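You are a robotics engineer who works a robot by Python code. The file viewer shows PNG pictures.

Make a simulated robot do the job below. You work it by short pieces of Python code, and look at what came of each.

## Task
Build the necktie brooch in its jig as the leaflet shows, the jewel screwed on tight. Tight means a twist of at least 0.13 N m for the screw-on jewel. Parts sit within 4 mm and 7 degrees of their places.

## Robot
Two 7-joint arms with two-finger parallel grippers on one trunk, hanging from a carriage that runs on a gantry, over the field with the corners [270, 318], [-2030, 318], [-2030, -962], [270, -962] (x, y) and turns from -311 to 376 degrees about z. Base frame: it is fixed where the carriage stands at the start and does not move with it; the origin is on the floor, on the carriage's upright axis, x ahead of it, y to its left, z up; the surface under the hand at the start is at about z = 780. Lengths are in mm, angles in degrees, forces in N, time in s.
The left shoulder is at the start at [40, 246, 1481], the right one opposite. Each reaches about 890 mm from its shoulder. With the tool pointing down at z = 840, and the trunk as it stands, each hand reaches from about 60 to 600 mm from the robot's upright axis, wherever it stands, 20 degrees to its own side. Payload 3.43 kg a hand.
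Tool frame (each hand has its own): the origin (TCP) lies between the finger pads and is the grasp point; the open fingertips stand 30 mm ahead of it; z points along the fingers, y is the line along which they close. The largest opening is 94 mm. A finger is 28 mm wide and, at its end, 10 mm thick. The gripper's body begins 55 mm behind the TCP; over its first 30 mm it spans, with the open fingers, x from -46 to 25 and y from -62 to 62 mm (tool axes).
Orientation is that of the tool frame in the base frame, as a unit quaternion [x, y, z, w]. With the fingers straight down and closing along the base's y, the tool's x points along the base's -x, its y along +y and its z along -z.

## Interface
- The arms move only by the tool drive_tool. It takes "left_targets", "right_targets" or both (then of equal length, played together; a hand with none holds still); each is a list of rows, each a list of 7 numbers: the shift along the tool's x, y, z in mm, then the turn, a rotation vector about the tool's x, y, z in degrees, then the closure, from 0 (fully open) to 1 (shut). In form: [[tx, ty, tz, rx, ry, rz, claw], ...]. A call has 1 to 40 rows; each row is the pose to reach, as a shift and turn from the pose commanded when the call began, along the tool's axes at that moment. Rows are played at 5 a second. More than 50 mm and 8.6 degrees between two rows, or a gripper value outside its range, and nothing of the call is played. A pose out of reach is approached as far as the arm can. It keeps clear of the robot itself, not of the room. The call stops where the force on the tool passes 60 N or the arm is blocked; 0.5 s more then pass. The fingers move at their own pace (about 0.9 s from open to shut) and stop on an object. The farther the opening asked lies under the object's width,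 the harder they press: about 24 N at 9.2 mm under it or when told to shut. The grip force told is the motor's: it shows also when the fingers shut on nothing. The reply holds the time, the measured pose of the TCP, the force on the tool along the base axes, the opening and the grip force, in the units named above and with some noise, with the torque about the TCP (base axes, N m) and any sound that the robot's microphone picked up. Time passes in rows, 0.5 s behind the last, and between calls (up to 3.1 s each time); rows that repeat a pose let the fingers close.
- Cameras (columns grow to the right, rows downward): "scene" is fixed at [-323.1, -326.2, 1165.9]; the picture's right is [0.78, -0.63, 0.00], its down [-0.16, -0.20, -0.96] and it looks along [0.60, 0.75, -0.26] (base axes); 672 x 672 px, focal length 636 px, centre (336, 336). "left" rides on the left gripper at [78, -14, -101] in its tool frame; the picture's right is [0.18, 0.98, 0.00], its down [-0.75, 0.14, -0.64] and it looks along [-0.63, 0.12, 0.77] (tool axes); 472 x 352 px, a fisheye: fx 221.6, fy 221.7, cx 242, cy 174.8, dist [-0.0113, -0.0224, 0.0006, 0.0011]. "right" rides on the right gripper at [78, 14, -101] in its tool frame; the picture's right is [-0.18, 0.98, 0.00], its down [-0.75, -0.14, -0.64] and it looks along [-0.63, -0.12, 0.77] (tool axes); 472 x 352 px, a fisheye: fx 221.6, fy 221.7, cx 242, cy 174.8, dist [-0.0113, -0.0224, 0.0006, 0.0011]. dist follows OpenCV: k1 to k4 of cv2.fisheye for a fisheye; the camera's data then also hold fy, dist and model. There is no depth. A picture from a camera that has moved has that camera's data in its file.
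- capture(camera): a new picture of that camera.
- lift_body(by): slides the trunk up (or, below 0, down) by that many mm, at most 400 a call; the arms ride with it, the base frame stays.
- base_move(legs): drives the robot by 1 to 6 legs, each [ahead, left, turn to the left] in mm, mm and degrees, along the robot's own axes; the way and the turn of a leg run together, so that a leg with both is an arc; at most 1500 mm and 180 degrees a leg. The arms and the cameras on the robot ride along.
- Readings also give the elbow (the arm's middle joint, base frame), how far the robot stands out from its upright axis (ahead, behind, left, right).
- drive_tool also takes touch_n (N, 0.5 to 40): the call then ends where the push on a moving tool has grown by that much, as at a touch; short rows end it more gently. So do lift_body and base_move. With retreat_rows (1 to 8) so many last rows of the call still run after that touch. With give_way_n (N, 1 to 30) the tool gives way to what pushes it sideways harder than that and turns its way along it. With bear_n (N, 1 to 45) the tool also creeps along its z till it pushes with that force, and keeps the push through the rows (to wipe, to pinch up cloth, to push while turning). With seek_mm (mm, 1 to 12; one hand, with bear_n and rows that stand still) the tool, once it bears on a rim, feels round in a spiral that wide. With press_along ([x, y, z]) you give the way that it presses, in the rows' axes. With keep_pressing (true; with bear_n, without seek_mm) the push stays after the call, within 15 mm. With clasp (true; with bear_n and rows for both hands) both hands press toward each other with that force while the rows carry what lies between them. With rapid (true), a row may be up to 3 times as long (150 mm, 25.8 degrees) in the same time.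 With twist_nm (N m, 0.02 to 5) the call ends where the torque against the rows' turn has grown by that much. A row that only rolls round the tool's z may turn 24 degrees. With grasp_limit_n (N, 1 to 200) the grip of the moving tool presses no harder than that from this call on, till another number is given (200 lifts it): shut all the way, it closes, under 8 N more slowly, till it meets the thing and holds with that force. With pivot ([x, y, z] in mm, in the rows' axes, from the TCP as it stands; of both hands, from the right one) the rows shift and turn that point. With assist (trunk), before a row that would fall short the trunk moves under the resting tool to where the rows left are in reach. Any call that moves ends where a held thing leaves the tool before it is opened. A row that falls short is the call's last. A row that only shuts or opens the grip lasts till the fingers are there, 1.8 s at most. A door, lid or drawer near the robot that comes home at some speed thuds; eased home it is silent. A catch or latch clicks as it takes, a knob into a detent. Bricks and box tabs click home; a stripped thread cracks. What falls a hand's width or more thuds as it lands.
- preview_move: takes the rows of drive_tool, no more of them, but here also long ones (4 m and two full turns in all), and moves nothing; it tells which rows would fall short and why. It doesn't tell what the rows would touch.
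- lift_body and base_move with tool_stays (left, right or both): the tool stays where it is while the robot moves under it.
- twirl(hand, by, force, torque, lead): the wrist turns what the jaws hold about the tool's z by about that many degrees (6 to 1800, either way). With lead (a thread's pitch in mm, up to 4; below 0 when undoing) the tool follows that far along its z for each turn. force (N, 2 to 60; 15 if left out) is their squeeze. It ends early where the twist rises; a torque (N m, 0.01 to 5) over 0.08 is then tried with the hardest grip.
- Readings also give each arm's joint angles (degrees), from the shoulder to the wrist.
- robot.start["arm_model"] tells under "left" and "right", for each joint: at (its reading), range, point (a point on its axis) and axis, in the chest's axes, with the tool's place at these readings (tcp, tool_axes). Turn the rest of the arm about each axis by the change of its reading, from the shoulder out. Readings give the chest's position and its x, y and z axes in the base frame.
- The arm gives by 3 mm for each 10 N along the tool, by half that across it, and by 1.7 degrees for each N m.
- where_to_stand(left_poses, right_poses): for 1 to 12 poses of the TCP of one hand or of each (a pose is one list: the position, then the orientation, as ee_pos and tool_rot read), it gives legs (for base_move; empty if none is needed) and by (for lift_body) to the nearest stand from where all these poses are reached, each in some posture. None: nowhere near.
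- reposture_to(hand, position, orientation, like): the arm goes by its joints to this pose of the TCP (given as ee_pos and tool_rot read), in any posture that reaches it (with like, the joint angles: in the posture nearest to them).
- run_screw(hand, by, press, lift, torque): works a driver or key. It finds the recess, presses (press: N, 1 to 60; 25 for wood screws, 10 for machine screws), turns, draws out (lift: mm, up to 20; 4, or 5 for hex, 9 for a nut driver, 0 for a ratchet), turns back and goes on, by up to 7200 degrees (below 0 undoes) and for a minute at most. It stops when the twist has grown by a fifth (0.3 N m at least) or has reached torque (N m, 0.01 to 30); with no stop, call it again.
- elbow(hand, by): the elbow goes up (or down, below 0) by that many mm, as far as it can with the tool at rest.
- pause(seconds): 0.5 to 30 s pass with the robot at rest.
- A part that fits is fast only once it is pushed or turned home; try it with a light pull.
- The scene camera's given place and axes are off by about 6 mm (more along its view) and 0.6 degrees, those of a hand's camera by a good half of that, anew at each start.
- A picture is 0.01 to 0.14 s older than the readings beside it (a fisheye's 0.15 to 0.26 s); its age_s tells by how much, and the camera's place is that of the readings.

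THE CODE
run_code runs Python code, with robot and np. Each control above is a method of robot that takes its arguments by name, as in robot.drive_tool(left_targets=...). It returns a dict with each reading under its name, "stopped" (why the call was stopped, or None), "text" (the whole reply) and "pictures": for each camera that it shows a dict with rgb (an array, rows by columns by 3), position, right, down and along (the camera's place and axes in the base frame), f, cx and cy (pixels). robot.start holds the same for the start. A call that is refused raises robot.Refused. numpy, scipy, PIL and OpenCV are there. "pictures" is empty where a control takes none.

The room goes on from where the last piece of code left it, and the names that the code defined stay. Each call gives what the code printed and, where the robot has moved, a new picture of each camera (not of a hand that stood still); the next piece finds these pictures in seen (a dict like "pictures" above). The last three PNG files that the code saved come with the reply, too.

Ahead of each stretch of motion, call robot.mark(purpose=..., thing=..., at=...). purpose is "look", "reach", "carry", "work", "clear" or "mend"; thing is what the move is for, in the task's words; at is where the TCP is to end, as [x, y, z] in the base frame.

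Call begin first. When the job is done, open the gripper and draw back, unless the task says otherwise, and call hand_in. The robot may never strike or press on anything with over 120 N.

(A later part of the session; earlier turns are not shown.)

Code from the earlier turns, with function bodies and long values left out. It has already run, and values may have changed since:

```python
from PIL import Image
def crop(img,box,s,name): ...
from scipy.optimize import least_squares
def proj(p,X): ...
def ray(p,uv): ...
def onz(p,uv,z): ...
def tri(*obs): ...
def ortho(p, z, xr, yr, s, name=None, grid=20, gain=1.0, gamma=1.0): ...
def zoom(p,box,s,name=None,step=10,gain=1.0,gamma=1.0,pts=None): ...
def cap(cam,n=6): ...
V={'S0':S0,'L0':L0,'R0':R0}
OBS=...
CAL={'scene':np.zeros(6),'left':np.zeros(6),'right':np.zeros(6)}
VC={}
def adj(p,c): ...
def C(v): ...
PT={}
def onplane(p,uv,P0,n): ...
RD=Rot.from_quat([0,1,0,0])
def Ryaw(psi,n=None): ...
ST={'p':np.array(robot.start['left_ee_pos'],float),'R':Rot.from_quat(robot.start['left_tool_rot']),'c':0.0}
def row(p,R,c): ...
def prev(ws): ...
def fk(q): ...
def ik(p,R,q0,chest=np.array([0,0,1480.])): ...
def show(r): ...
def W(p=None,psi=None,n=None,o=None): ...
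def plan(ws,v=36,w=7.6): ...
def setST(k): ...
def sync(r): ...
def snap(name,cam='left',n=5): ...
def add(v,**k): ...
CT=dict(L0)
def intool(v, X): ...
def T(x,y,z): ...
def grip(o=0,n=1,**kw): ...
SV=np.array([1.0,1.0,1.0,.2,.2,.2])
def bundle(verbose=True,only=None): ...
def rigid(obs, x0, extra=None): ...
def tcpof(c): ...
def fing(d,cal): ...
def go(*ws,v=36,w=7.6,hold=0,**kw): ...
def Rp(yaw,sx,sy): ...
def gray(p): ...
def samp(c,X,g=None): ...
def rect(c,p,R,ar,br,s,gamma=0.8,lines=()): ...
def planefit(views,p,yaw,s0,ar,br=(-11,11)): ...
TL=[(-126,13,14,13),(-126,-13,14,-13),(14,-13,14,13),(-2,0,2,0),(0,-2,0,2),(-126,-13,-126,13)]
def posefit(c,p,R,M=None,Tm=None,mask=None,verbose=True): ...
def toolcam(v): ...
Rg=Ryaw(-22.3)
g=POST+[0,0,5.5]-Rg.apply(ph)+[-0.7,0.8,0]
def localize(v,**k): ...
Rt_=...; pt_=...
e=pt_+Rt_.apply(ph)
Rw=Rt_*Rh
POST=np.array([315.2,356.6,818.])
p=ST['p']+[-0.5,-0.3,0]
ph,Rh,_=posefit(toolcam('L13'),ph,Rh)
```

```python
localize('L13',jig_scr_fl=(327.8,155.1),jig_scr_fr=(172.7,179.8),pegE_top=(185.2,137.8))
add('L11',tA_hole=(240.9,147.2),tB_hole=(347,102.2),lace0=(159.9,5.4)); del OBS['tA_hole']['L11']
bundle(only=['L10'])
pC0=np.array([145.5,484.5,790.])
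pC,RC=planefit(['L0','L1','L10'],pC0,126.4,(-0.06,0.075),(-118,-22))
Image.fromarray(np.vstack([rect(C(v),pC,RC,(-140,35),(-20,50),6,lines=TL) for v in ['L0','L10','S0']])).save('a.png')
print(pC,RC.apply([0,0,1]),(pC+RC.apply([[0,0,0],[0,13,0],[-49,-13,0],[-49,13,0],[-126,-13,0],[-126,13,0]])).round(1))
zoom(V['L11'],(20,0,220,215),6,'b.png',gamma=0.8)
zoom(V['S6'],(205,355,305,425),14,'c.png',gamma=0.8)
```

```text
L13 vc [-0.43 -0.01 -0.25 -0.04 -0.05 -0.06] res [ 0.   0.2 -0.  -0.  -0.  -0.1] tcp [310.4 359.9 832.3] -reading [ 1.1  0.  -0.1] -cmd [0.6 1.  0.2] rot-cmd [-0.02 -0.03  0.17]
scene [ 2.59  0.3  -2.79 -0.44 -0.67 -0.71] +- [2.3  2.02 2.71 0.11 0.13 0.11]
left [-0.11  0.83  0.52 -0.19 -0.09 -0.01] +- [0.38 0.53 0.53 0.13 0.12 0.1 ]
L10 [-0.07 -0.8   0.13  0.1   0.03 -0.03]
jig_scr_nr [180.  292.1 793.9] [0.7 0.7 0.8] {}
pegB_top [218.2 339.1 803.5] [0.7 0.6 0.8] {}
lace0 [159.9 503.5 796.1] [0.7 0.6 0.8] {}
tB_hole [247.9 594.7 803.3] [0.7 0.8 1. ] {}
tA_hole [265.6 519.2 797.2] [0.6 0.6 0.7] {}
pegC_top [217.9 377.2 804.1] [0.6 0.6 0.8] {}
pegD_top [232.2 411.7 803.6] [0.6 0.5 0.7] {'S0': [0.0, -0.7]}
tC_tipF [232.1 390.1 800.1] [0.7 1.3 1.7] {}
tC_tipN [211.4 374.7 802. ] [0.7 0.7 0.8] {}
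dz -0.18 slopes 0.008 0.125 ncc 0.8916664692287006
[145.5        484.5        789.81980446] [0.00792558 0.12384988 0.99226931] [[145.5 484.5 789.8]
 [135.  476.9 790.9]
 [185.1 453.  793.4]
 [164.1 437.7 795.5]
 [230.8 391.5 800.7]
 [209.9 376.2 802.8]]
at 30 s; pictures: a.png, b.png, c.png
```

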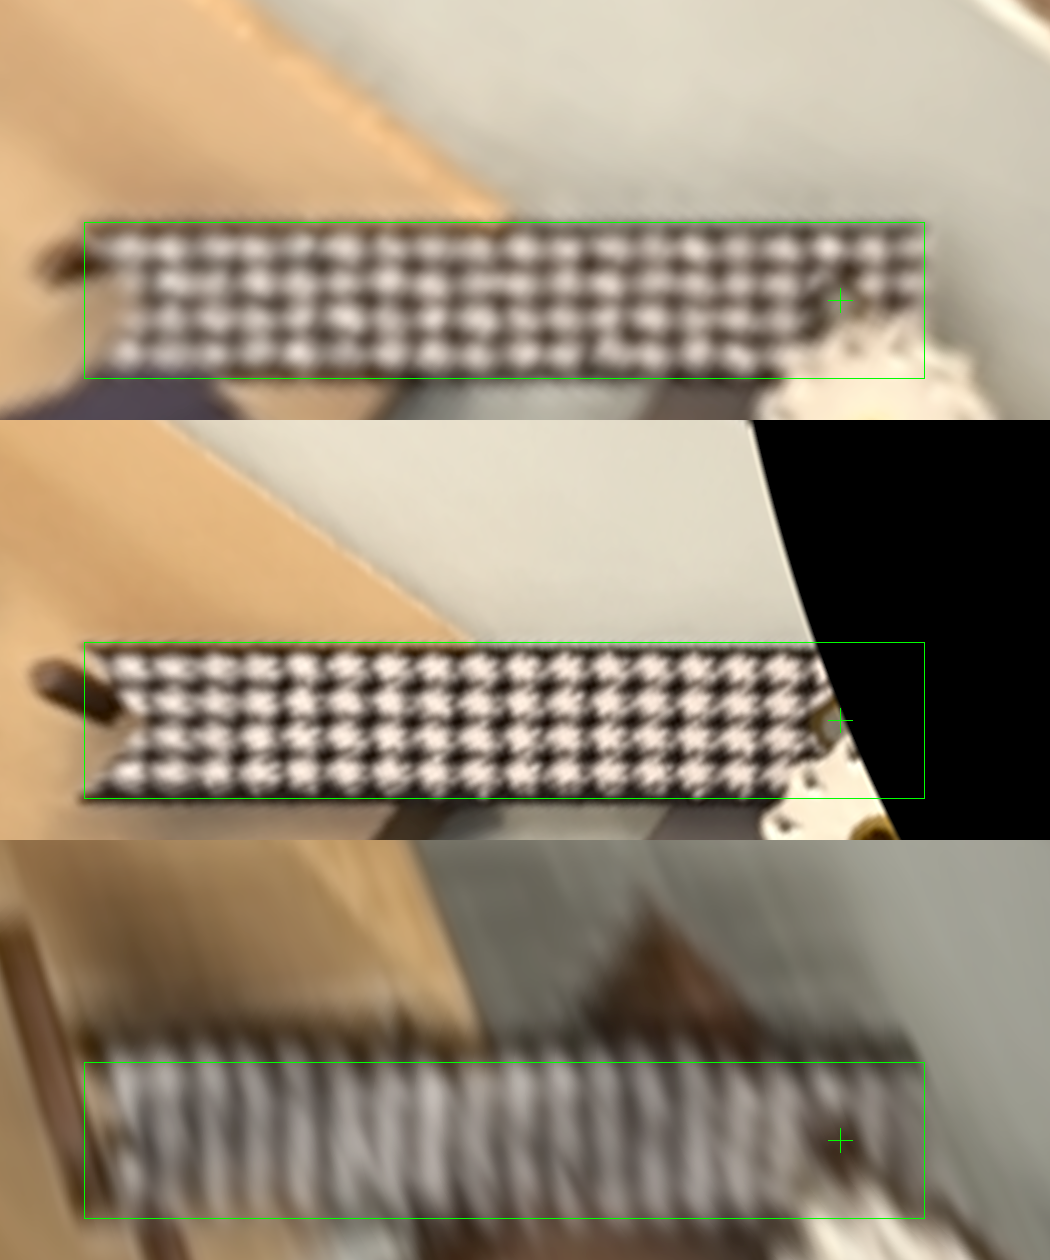

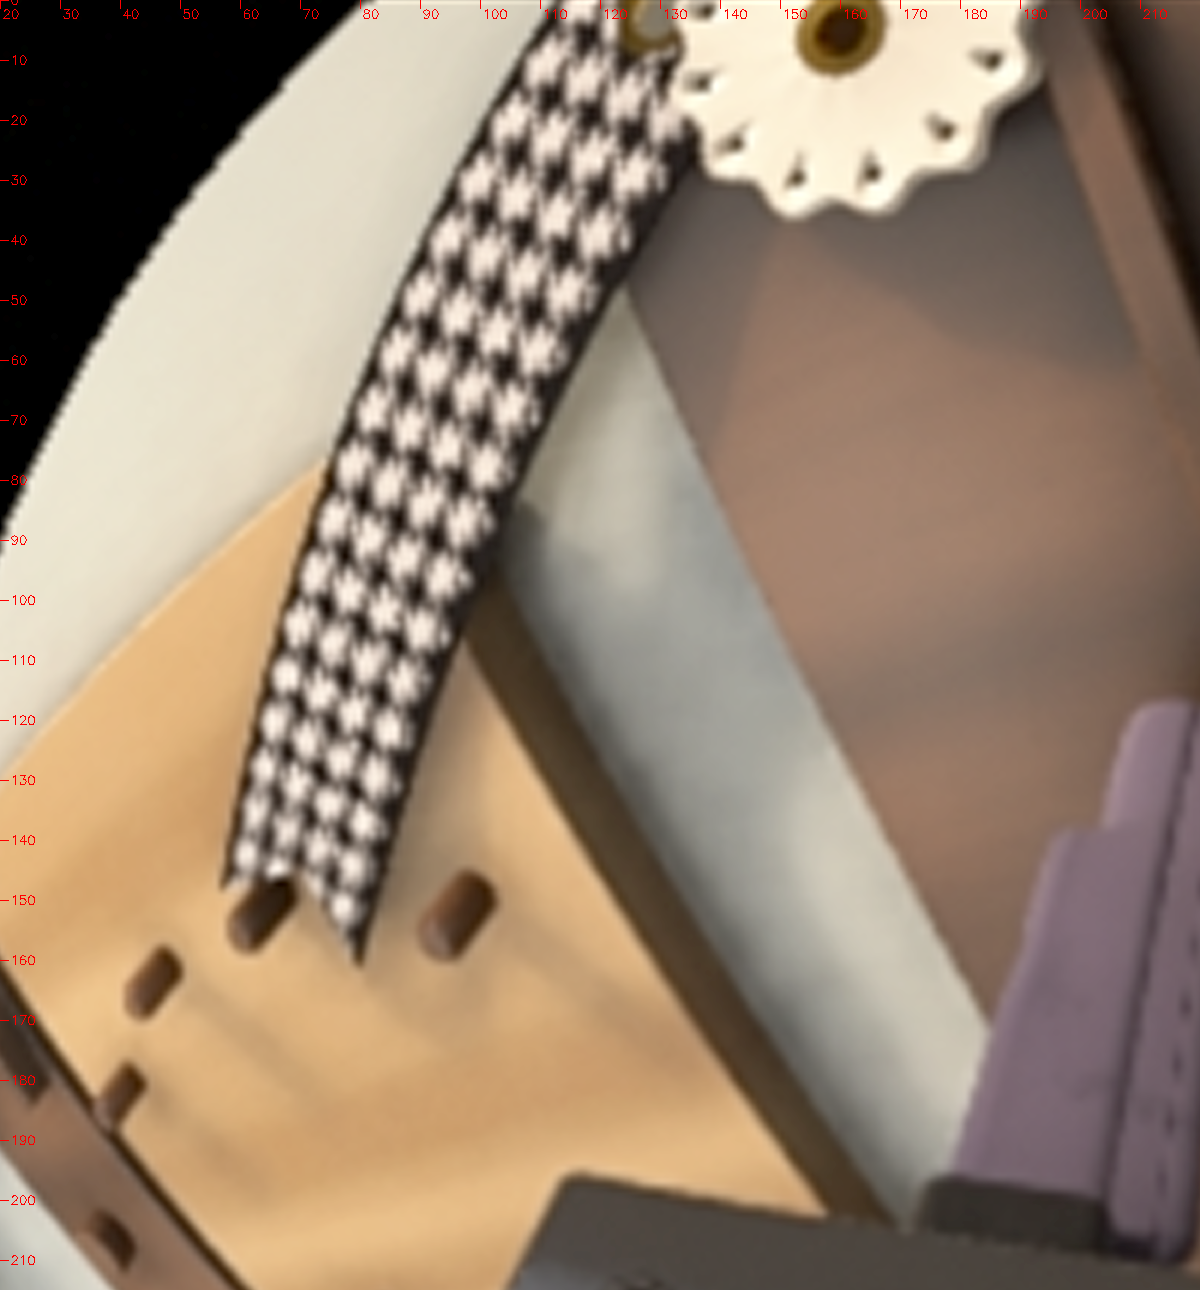

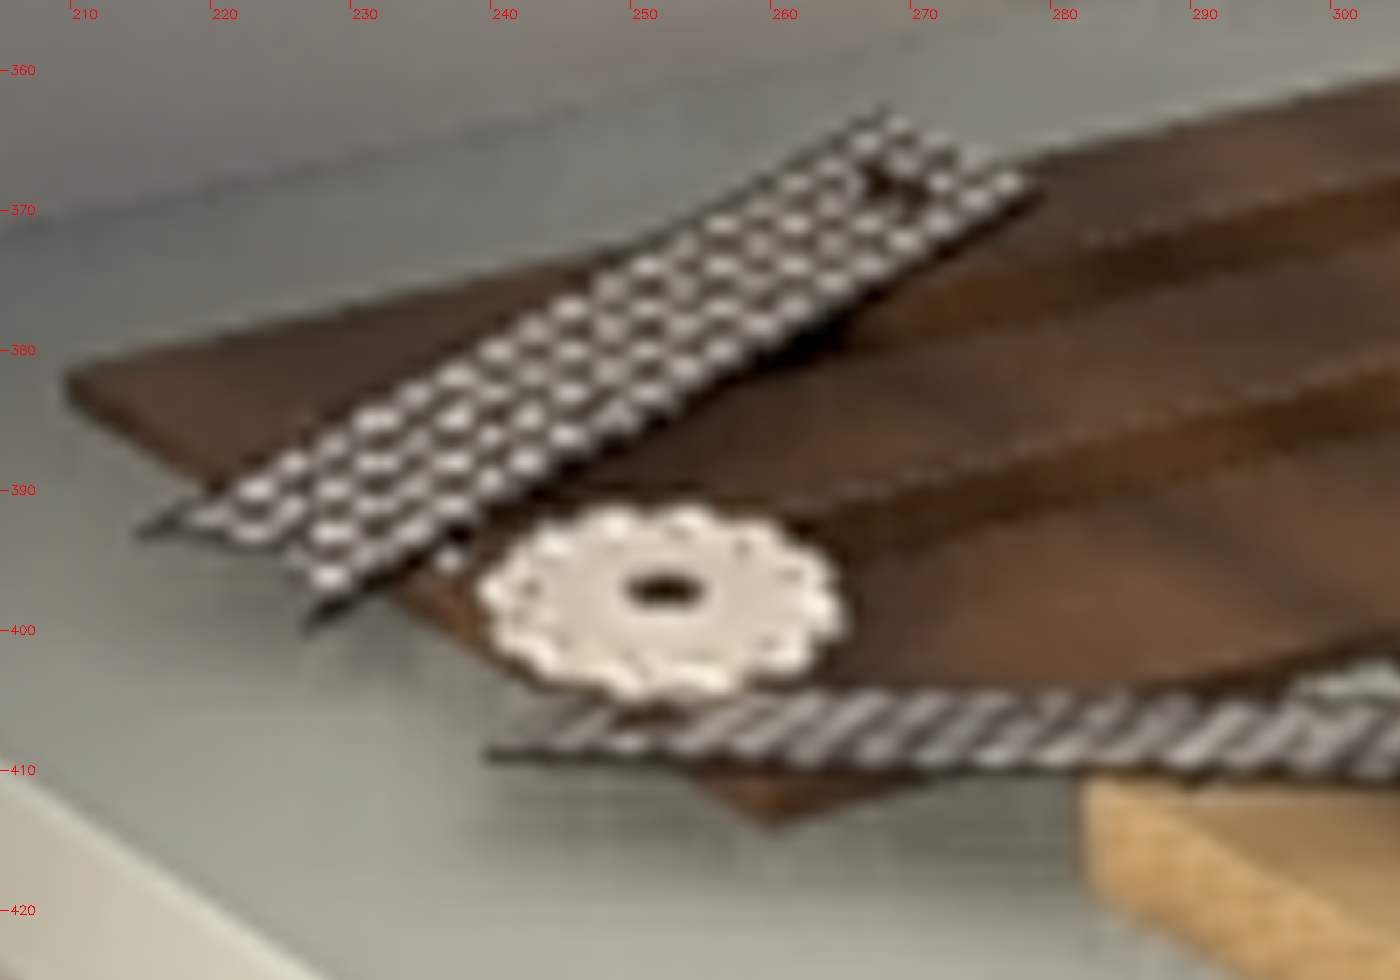

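```python
def about(ptool,psi,n,d):
    e=ST['p']+ST['R'].apply(ptool)+d; return W(e-Ryaw(psi,n).apply(ptool),psi,n)
r=go(about(ph,-22.1,[0.925*0.05,-0.38*0.05,1],[0.2,-0.3,-6.8]),v=3,touch_n=4)
robot.mark(purpose='clear',thing='first tail',at=[311,359,856])
r=grip(33)
r=go(W(ST['p']+[0,0,31],o=40),v=16)
snap('L14'); zoom(V['L14'],(130,0,370,200),6,'a.png',gamma=0.8)
V['S7']=cap('scene',6); zoom(V['S7'],(230,365,420,435),8,'b.png',gamma=0.8)
```

```text
4 rows stopped None | t 30.9 pos [312.3 358.7 826.6] err [1.1 0.6 1.1] rot err [0.05 0.17 0.07] F [0.2, -0.4, -0.3] T [0.0, 0.01, 0.03] open 25.8 grip 9.4 q [-2.2, 36.9, -20.9, 79.6, -58.1, -49.8, 53.6] elbow [60.0, 443.3, 1203.5] chest [0.1, -0.4, 1480.4]
   left joints allow a turn about the tool's z of : [280.0, -260.0]
stopped None | t 32.4 pos [312.  358.6 826.4] err [0.8 0.5 0.9] rot err [ 0.16  0.15 -0.05] F [0.4, -0.3, -0.7] T [0.0, 0.02, 0.03] open 33.0 grip 0.0 q [-2.2, 36.9, -21.0, 79.6, -58.1, -49.8, 53.6] elbow [60.0, 443.3, 1203.5] chest [-0.0, -0.4, 1480.4]
   left_mean force : [-0.12, 0.16, -0.15]
   right_mean force : [-0.26, -0.13, 0.02]
   left joints allow a turn about the tool's z of : [280.0, -260.0]
3 rows stopped None | t 33.6 pos [312.  358.4 856.3] err [ 0.8  0.3 -0.2] rot err [ 0.27  0.12 -0.05] F [-0.2, -1.0, 0.1] T [0.03, -0.02, -0.02] open 40.2 grip 0.0 q [-3.3, 38.1, -17.6, 85.5, -66.0, -51.6, 60.4] elbow [52.6, 447.1, 1205.1] chest [-0.0, -0.4, 1480.4]
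   left joints allow a turn about the tool's z of : [260.0, -270.0]
at 34 s; pictures: scene, left, a.png, b.png
```

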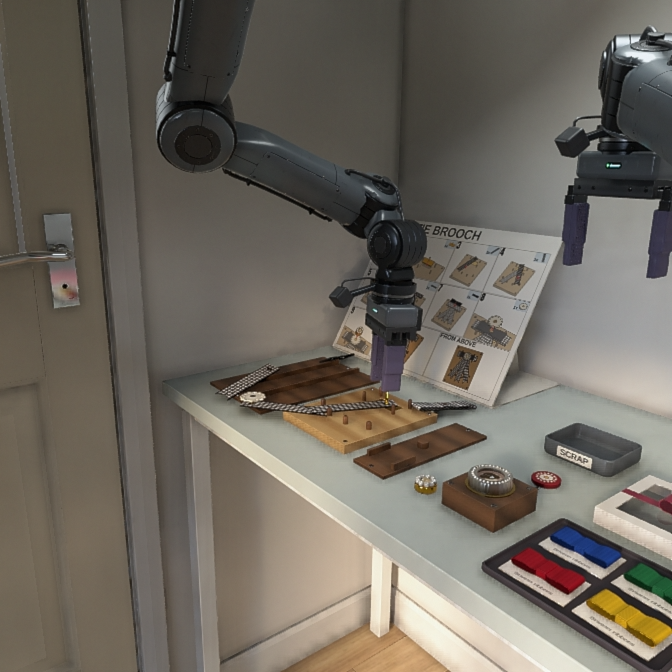

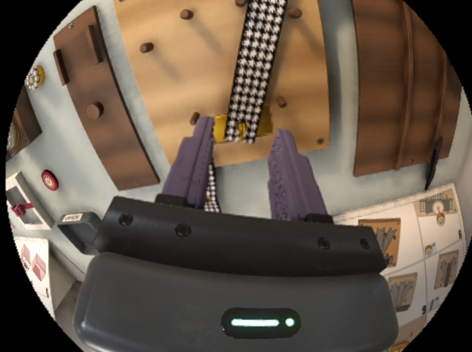

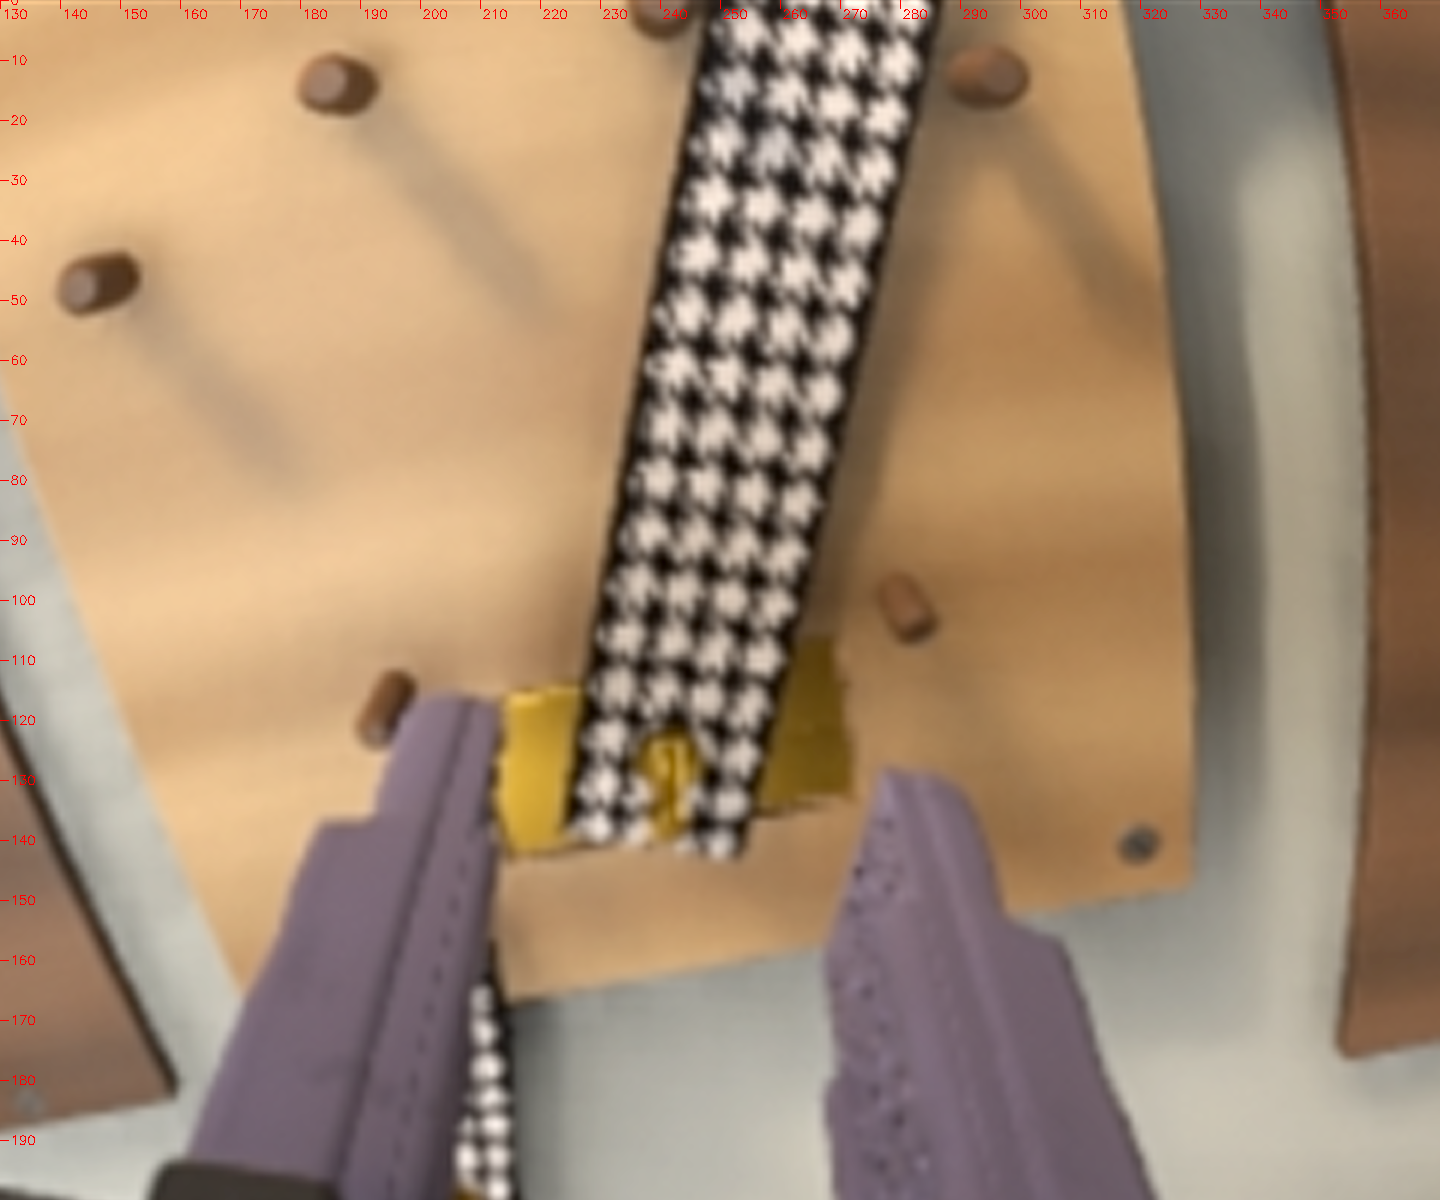

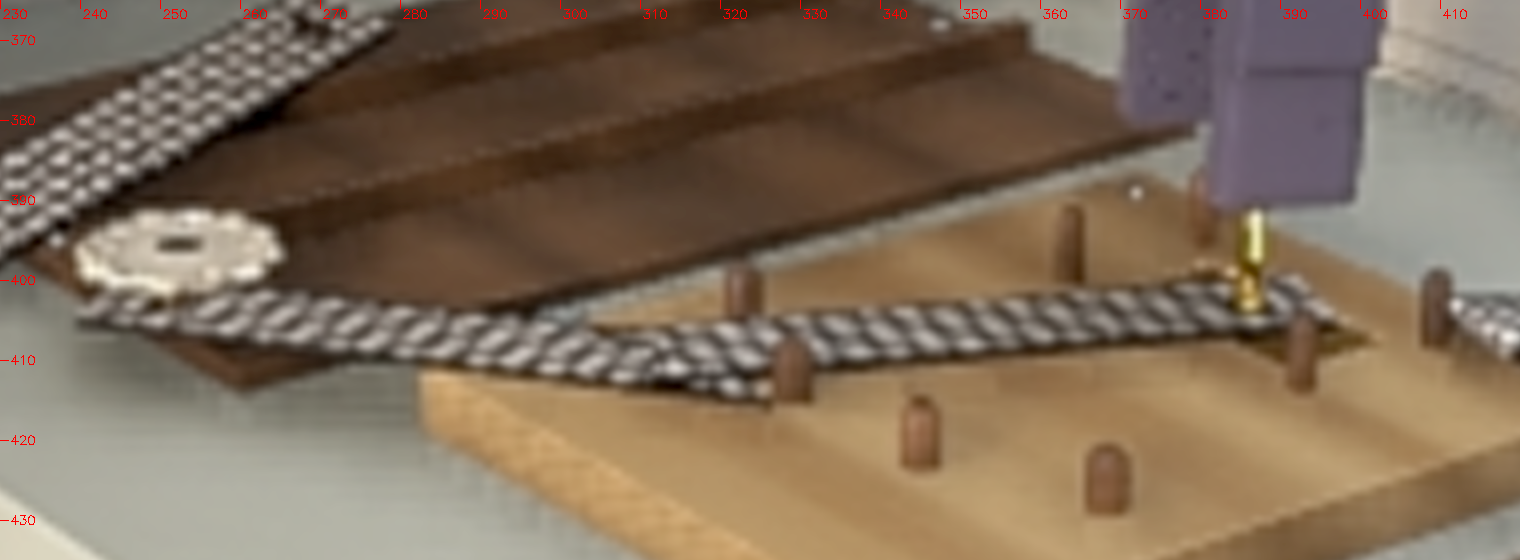

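```python
pC=np.array([145.7,484.2,796.3]); RC=Rp(126.4,0,0)
gC=pC+RC.apply([-48.5,4,26])
robot.mark(purpose='reach',thing='second tail',at=gC.tolist())
r=go(W([215,418,856],-44),W(gC+[0,0,19],-53.6,[0,0,1],o=43),hold=2)
snap('L15'); zoom(V['L15'],(100,0,400,220),5,'a.png',gamma=0.8,pts=[proj(C('L15'),PT[n]) for n in PT if n[:3] in('jig','peg')])
ph,Rh,_=posefit(toolcam('L15'),intool('L15',pC),tcpof('L15')[1].inv()*RC,mask=lambda M:M[:,0]<-15); print(ph,Rh.apply([1,0,0]),Rh.apply([0,0,1]))
Image.fromarray(rect(toolcam('L15'),ph,Rh,(-135,35),(-50,30),8,lines=TL,gamma=0.7)).save('b.png')
```

```text
8 rows stopped None | t 35.5 pos [172.  446.7 842.5] err [0.7 3.9 1.2] rot err [ 0.1   0.2  -0.04] F [-0.7, 0.1, -0.4] T [-0.01, 0.02, 0.03] open 43.5 grip 0.0 q [-29.9, 59.0, -20.0, 95.5, -38.2, -31.0, 23.5] elbow [-22.4, 529.4, 1307.0] chest [-0.1, -0.4, 1480.4]
   left_mean force : [-0.25, -0.11, 0.07]
   right_mean force : [-0.32, -0.32, 0.13]
   left joints allow a turn about the tool's z of : [210.0, -250.0]
posefit d [ 0.58  1.   -1.91  0.97  0.53 -0.55] ncc 0.944
[47.99500973  2.40505927 46.24761536] [0.99984901 0.01050782 0.01383992] [ 0.01368014  0.01512834 -0.99979197]
at 36 s; pictures: scene, left, a.png, b.png
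```

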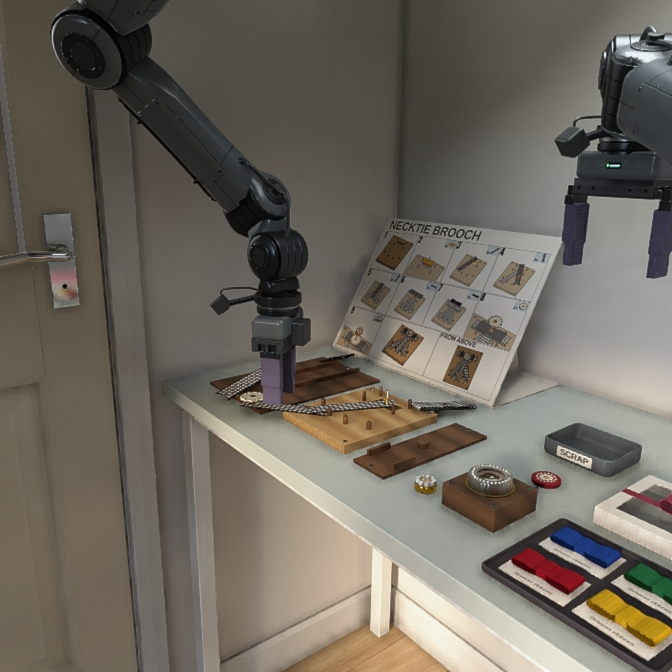

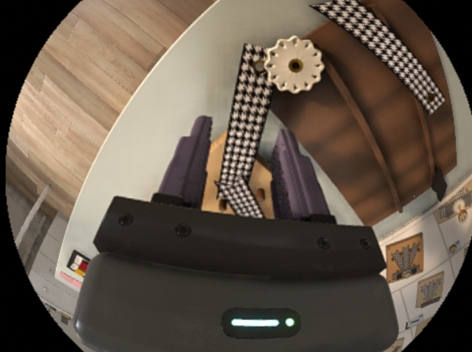

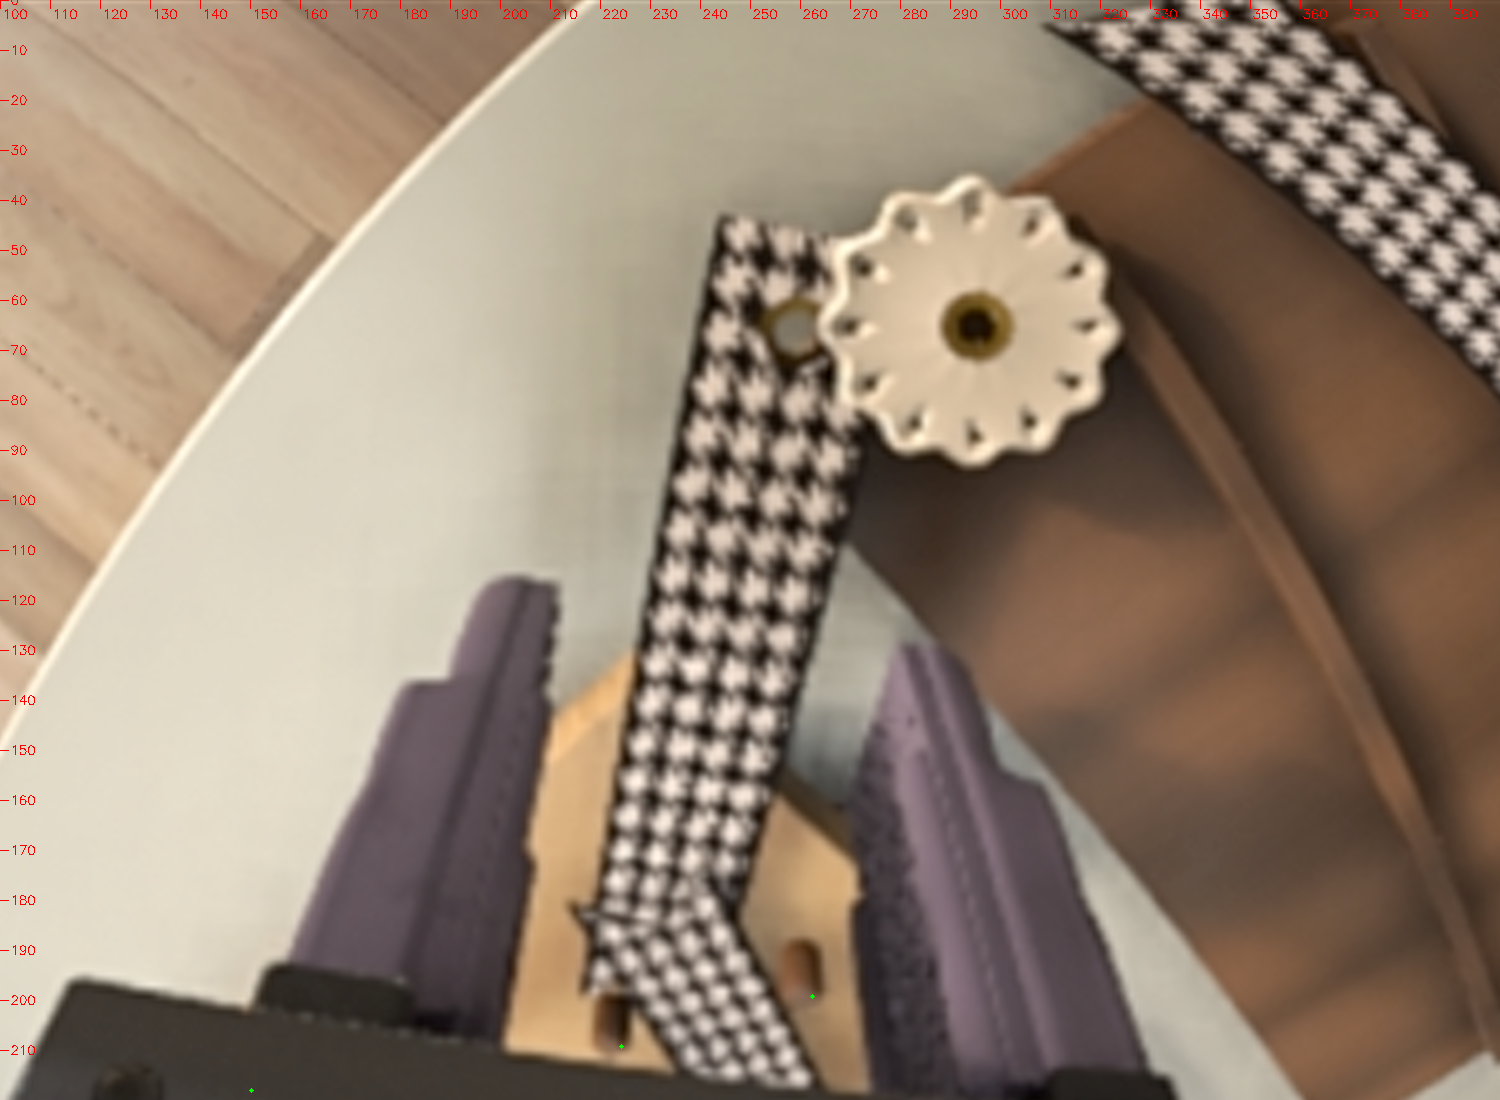

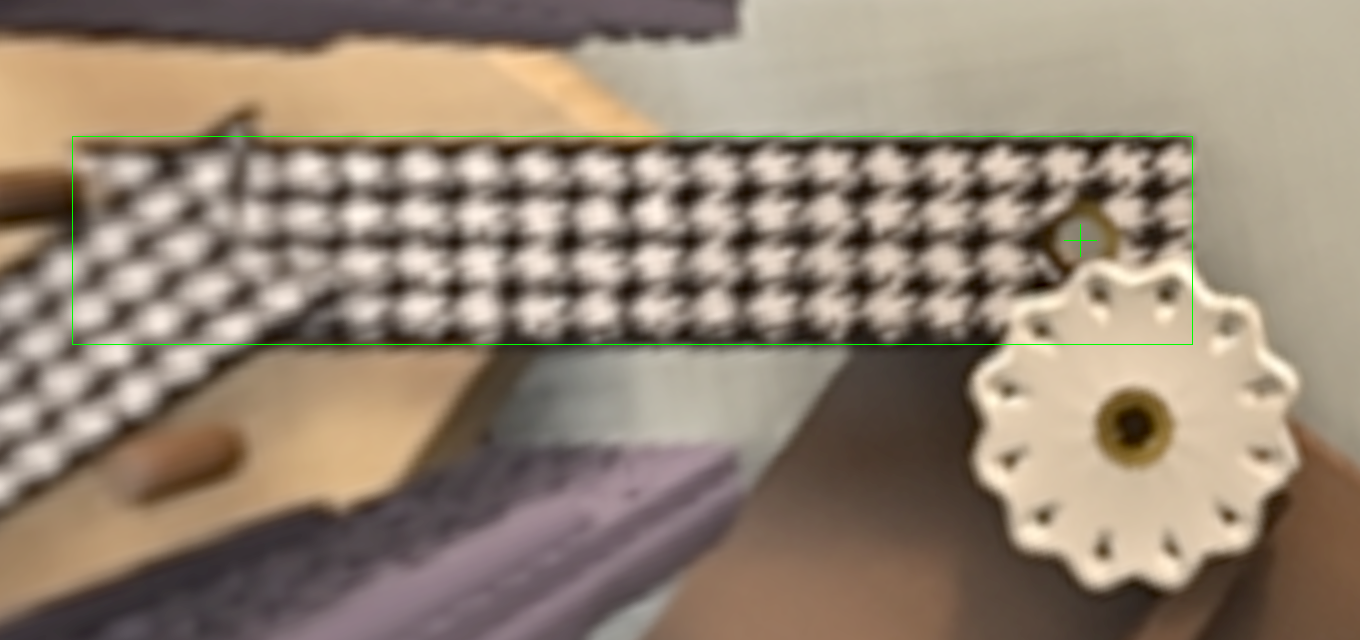

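```python
r=go(W(T(1,-1.5,8)),W(T(1,-1.5,19.2),ST['psi']-0.5),v=6,touch_n=3)
snap('L16')
ph,Rh,_=posefit(toolcam('L16'),ph+[0,2.5,-19.5],Rh,mask=lambda M:M[:,0]<-15); print(ph,Rh.apply([1,0,0]),Rh.apply([0,0,1]))
Image.fromarray(rect(toolcam('L16'),ph,Rh,(-135,35),(-50,30),8,lines=TL,gamma=0.7)).save('b.png')
```

```text
5 rows stopped None | t 36.9 pos [169.4 442.2 823.7] err [-0.1 -0.5  1.6] rot err [ 0.1  0.2 -0. ] F [-0.4, -0.3, -0.4] T [0.03, 0.01, 0.0] open 43.5 grip 0.0 q [-27.9, 56.5, -21.9, 92.0, -36.6, -30.9, 20.1] elbow [-26.9, 521.1, 1292.6] chest [-0.0, -0.5, 1480.4]
   left joints allow a turn about the tool's z of : [210.0, -260.0]
posefit d [ 0.28  0.83 -2.32 -0.89 -0.23  0.44] ncc 0.849
[48.24782186  4.04348685 29.05422617] [0.99994859 0.00291578 0.009712  ] [ 9.71307027e-03 -3.54634629e-04 -9.99952764e-01]
at 37 s; pictures: scene, left, b.png
```

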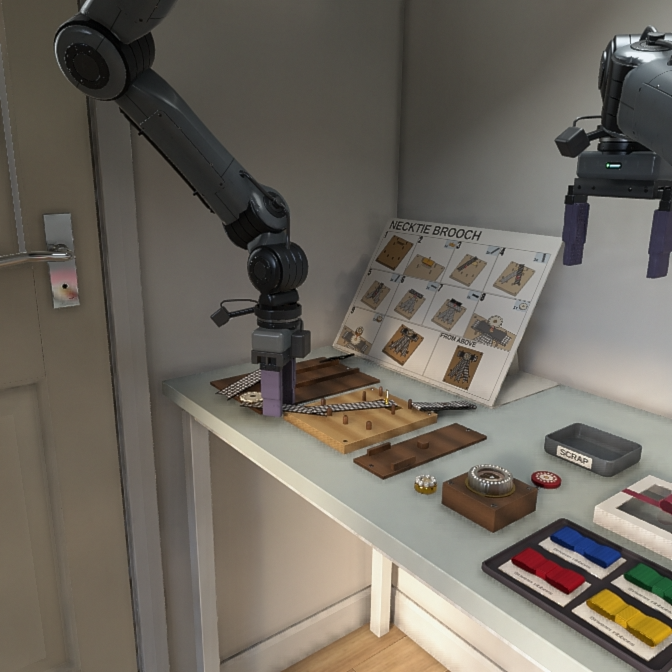

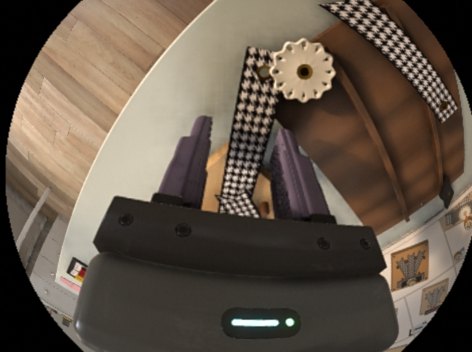

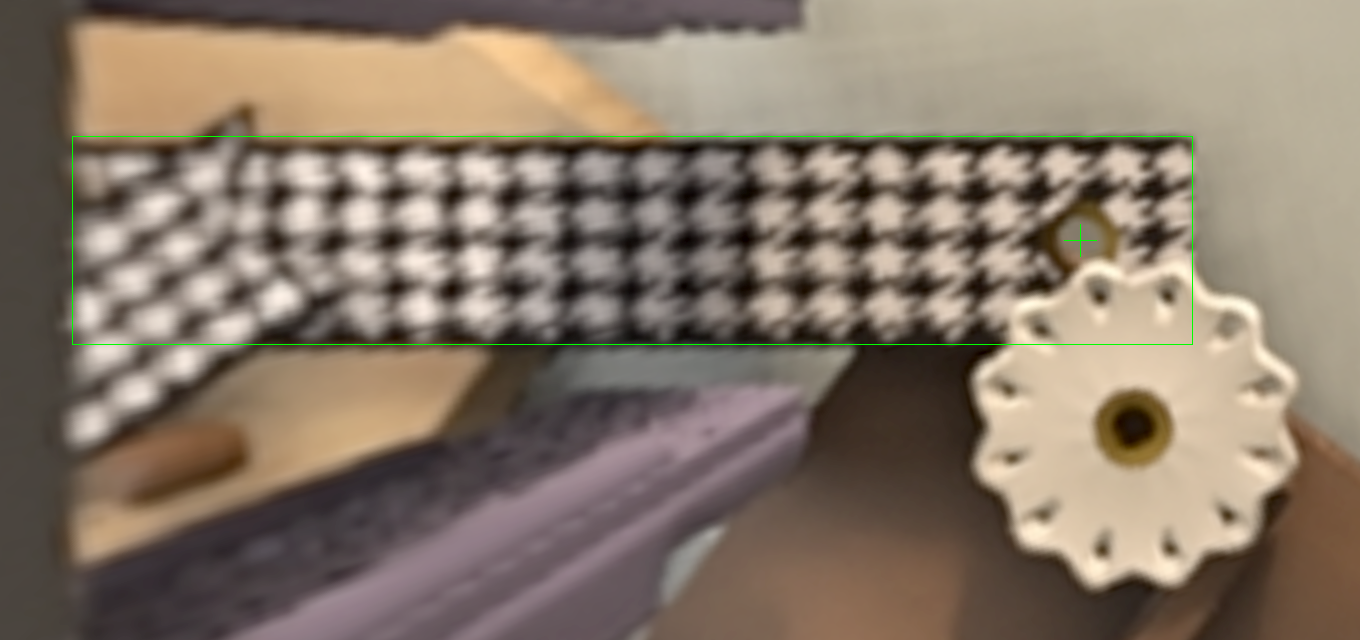

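```python
r=go(W(T(0,0,2.2),o=38),v=6)
r=grip(0,grasp_limit_n=10)
snap('L17')
ph,Rh,_=posefit(toolcam('L17'),np.array([48.3,0.2,26.6]),Rh,mask=lambda M:M[:,0]<-15); print(ph,Rh.apply([1,0,0]),Rh.apply([0,0,1]))
Image.fromarray(rect(toolcam('L17'),ph,Rh,(-135,35),(-50,30),8,lines=TL,gamma=0.7)).save('b.png')
```

```text
2 rows stopped None | t 37.7 pos [168.7 443.2 822.4] err [-0.8  0.5  2.5] rot err [-0.05  0.15 -0.06] F [-0.3, -0.3, 0.2] T [-0.03, 0.05, 0.01] open 39.0 grip 0.1 q [-27.5, 56.2, -22.1, 91.5, -36.5, -30.9, 19.8] elbow [-27.4, 519.7, 1290.2] chest [-0.0, -0.4, 1480.4]
   left joints allow a turn about the tool's z of : [210.0, -260.0]
stopped None | t 39.1 pos [168.7 443.2 822.4] err [-0.8  0.5  2.5] rot err [ 0.    0.26 -0.06] F [0.7, 0.0, 0.6] T [0.02, 0.0, -0.01] open 25.7 grip 9.3 q [-27.5, 56.2, -22.1, 91.5, -36.5, -30.9, 19.8] elbow [-27.4, 519.7, 1290.2] chest [-0.0, -0.4, 1480.4]
   left_mean force : [0.14, -0.1, -0.07]
   right_mean force : [-0.14, 0.24, 0.11]
   left joints allow a turn about the tool's z of : [210.0, -260.0]
posefit d [-0.23 -0.06  0.16 -0.3   0.46 -0.4 ] ncc 0.724
[48.06938247  0.26338869 26.43421667] [0.99979508 0.00992918 0.01764115] [ 0.01769614 -0.00547776 -0.99982841]
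at 39 s; pictures: scene, left, b.png
```

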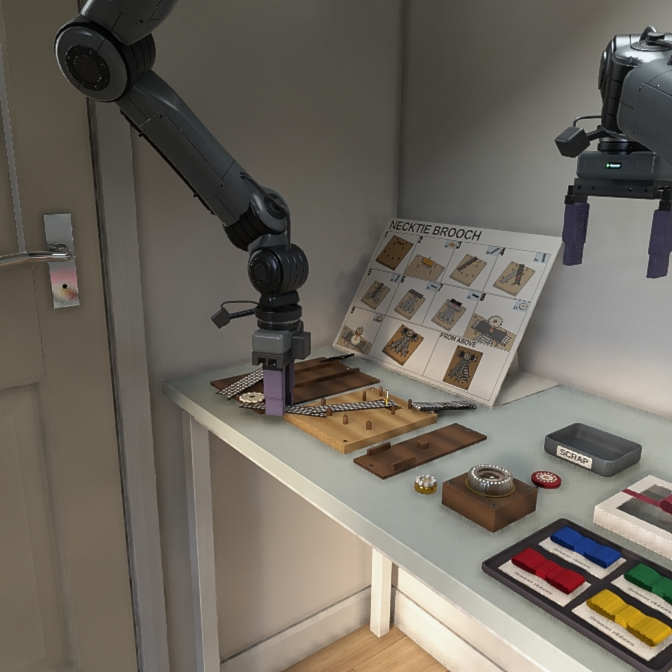

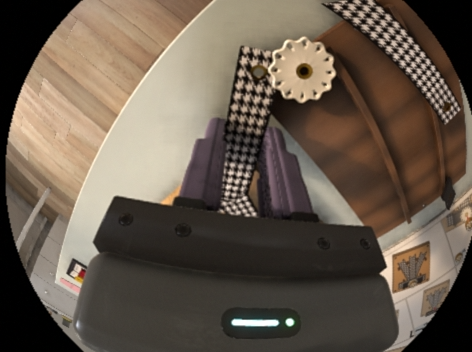

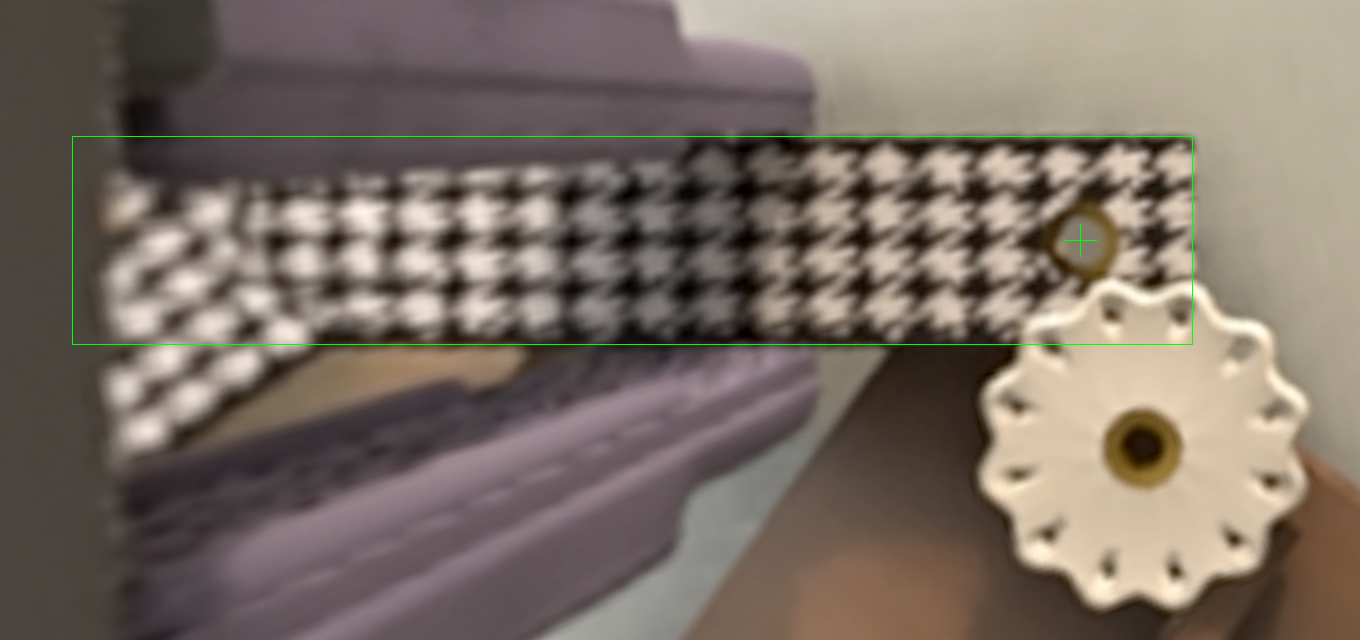

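```python
robot.mark(purpose='carry',thing='second tail',at=[270.5,339,827])
a_=ST['R'].apply([1,0,0]); b_=ST['R'].apply([0,-1,0]); z_=np.array([0,0,1.]); ps=ST['psi']
r=go(about(ph,ps-1.5,z_,5*a_+2.8*z_),about(ph,ps-18,z_,5*a_+2*b_+3*z_),about(ph,ps-30,z_,-5*a_+20*b_+3*z_),about(ph,ps-36,z_,-20*a_+22*b_+10*z_),v=7,w=4)
snap('L18'); zoom(V['L18'],(100,0,400,220),5,'a.png',gamma=0.8)
V['S8']=cap('scene',6); zoom(V['S8'],(220,365,410,445),8,'b.png',gamma=0.8)
```

```text
13 rows stopped None | t 42.0 pos [135.6 404.9 831.8] err [0.6 0.3 1.9] rot err [ 0.24  0.08 -0.06] F [-0.5, 0.0, -0.5] T [-0.01, 0.03, 0.0] open 25.9 grip 8.6 q [-28.2, 61.5, -33.1, 99.7, -28.1, -33.9, -9.6] elbow [-19.2, 534.3, 1313.3] chest [-0.0, -0.4, 1480.4]
   left joints allow a turn about the tool's z of : [180.0, -270.0]
at 42 s; pictures: scene, left, a.png, b.png
```

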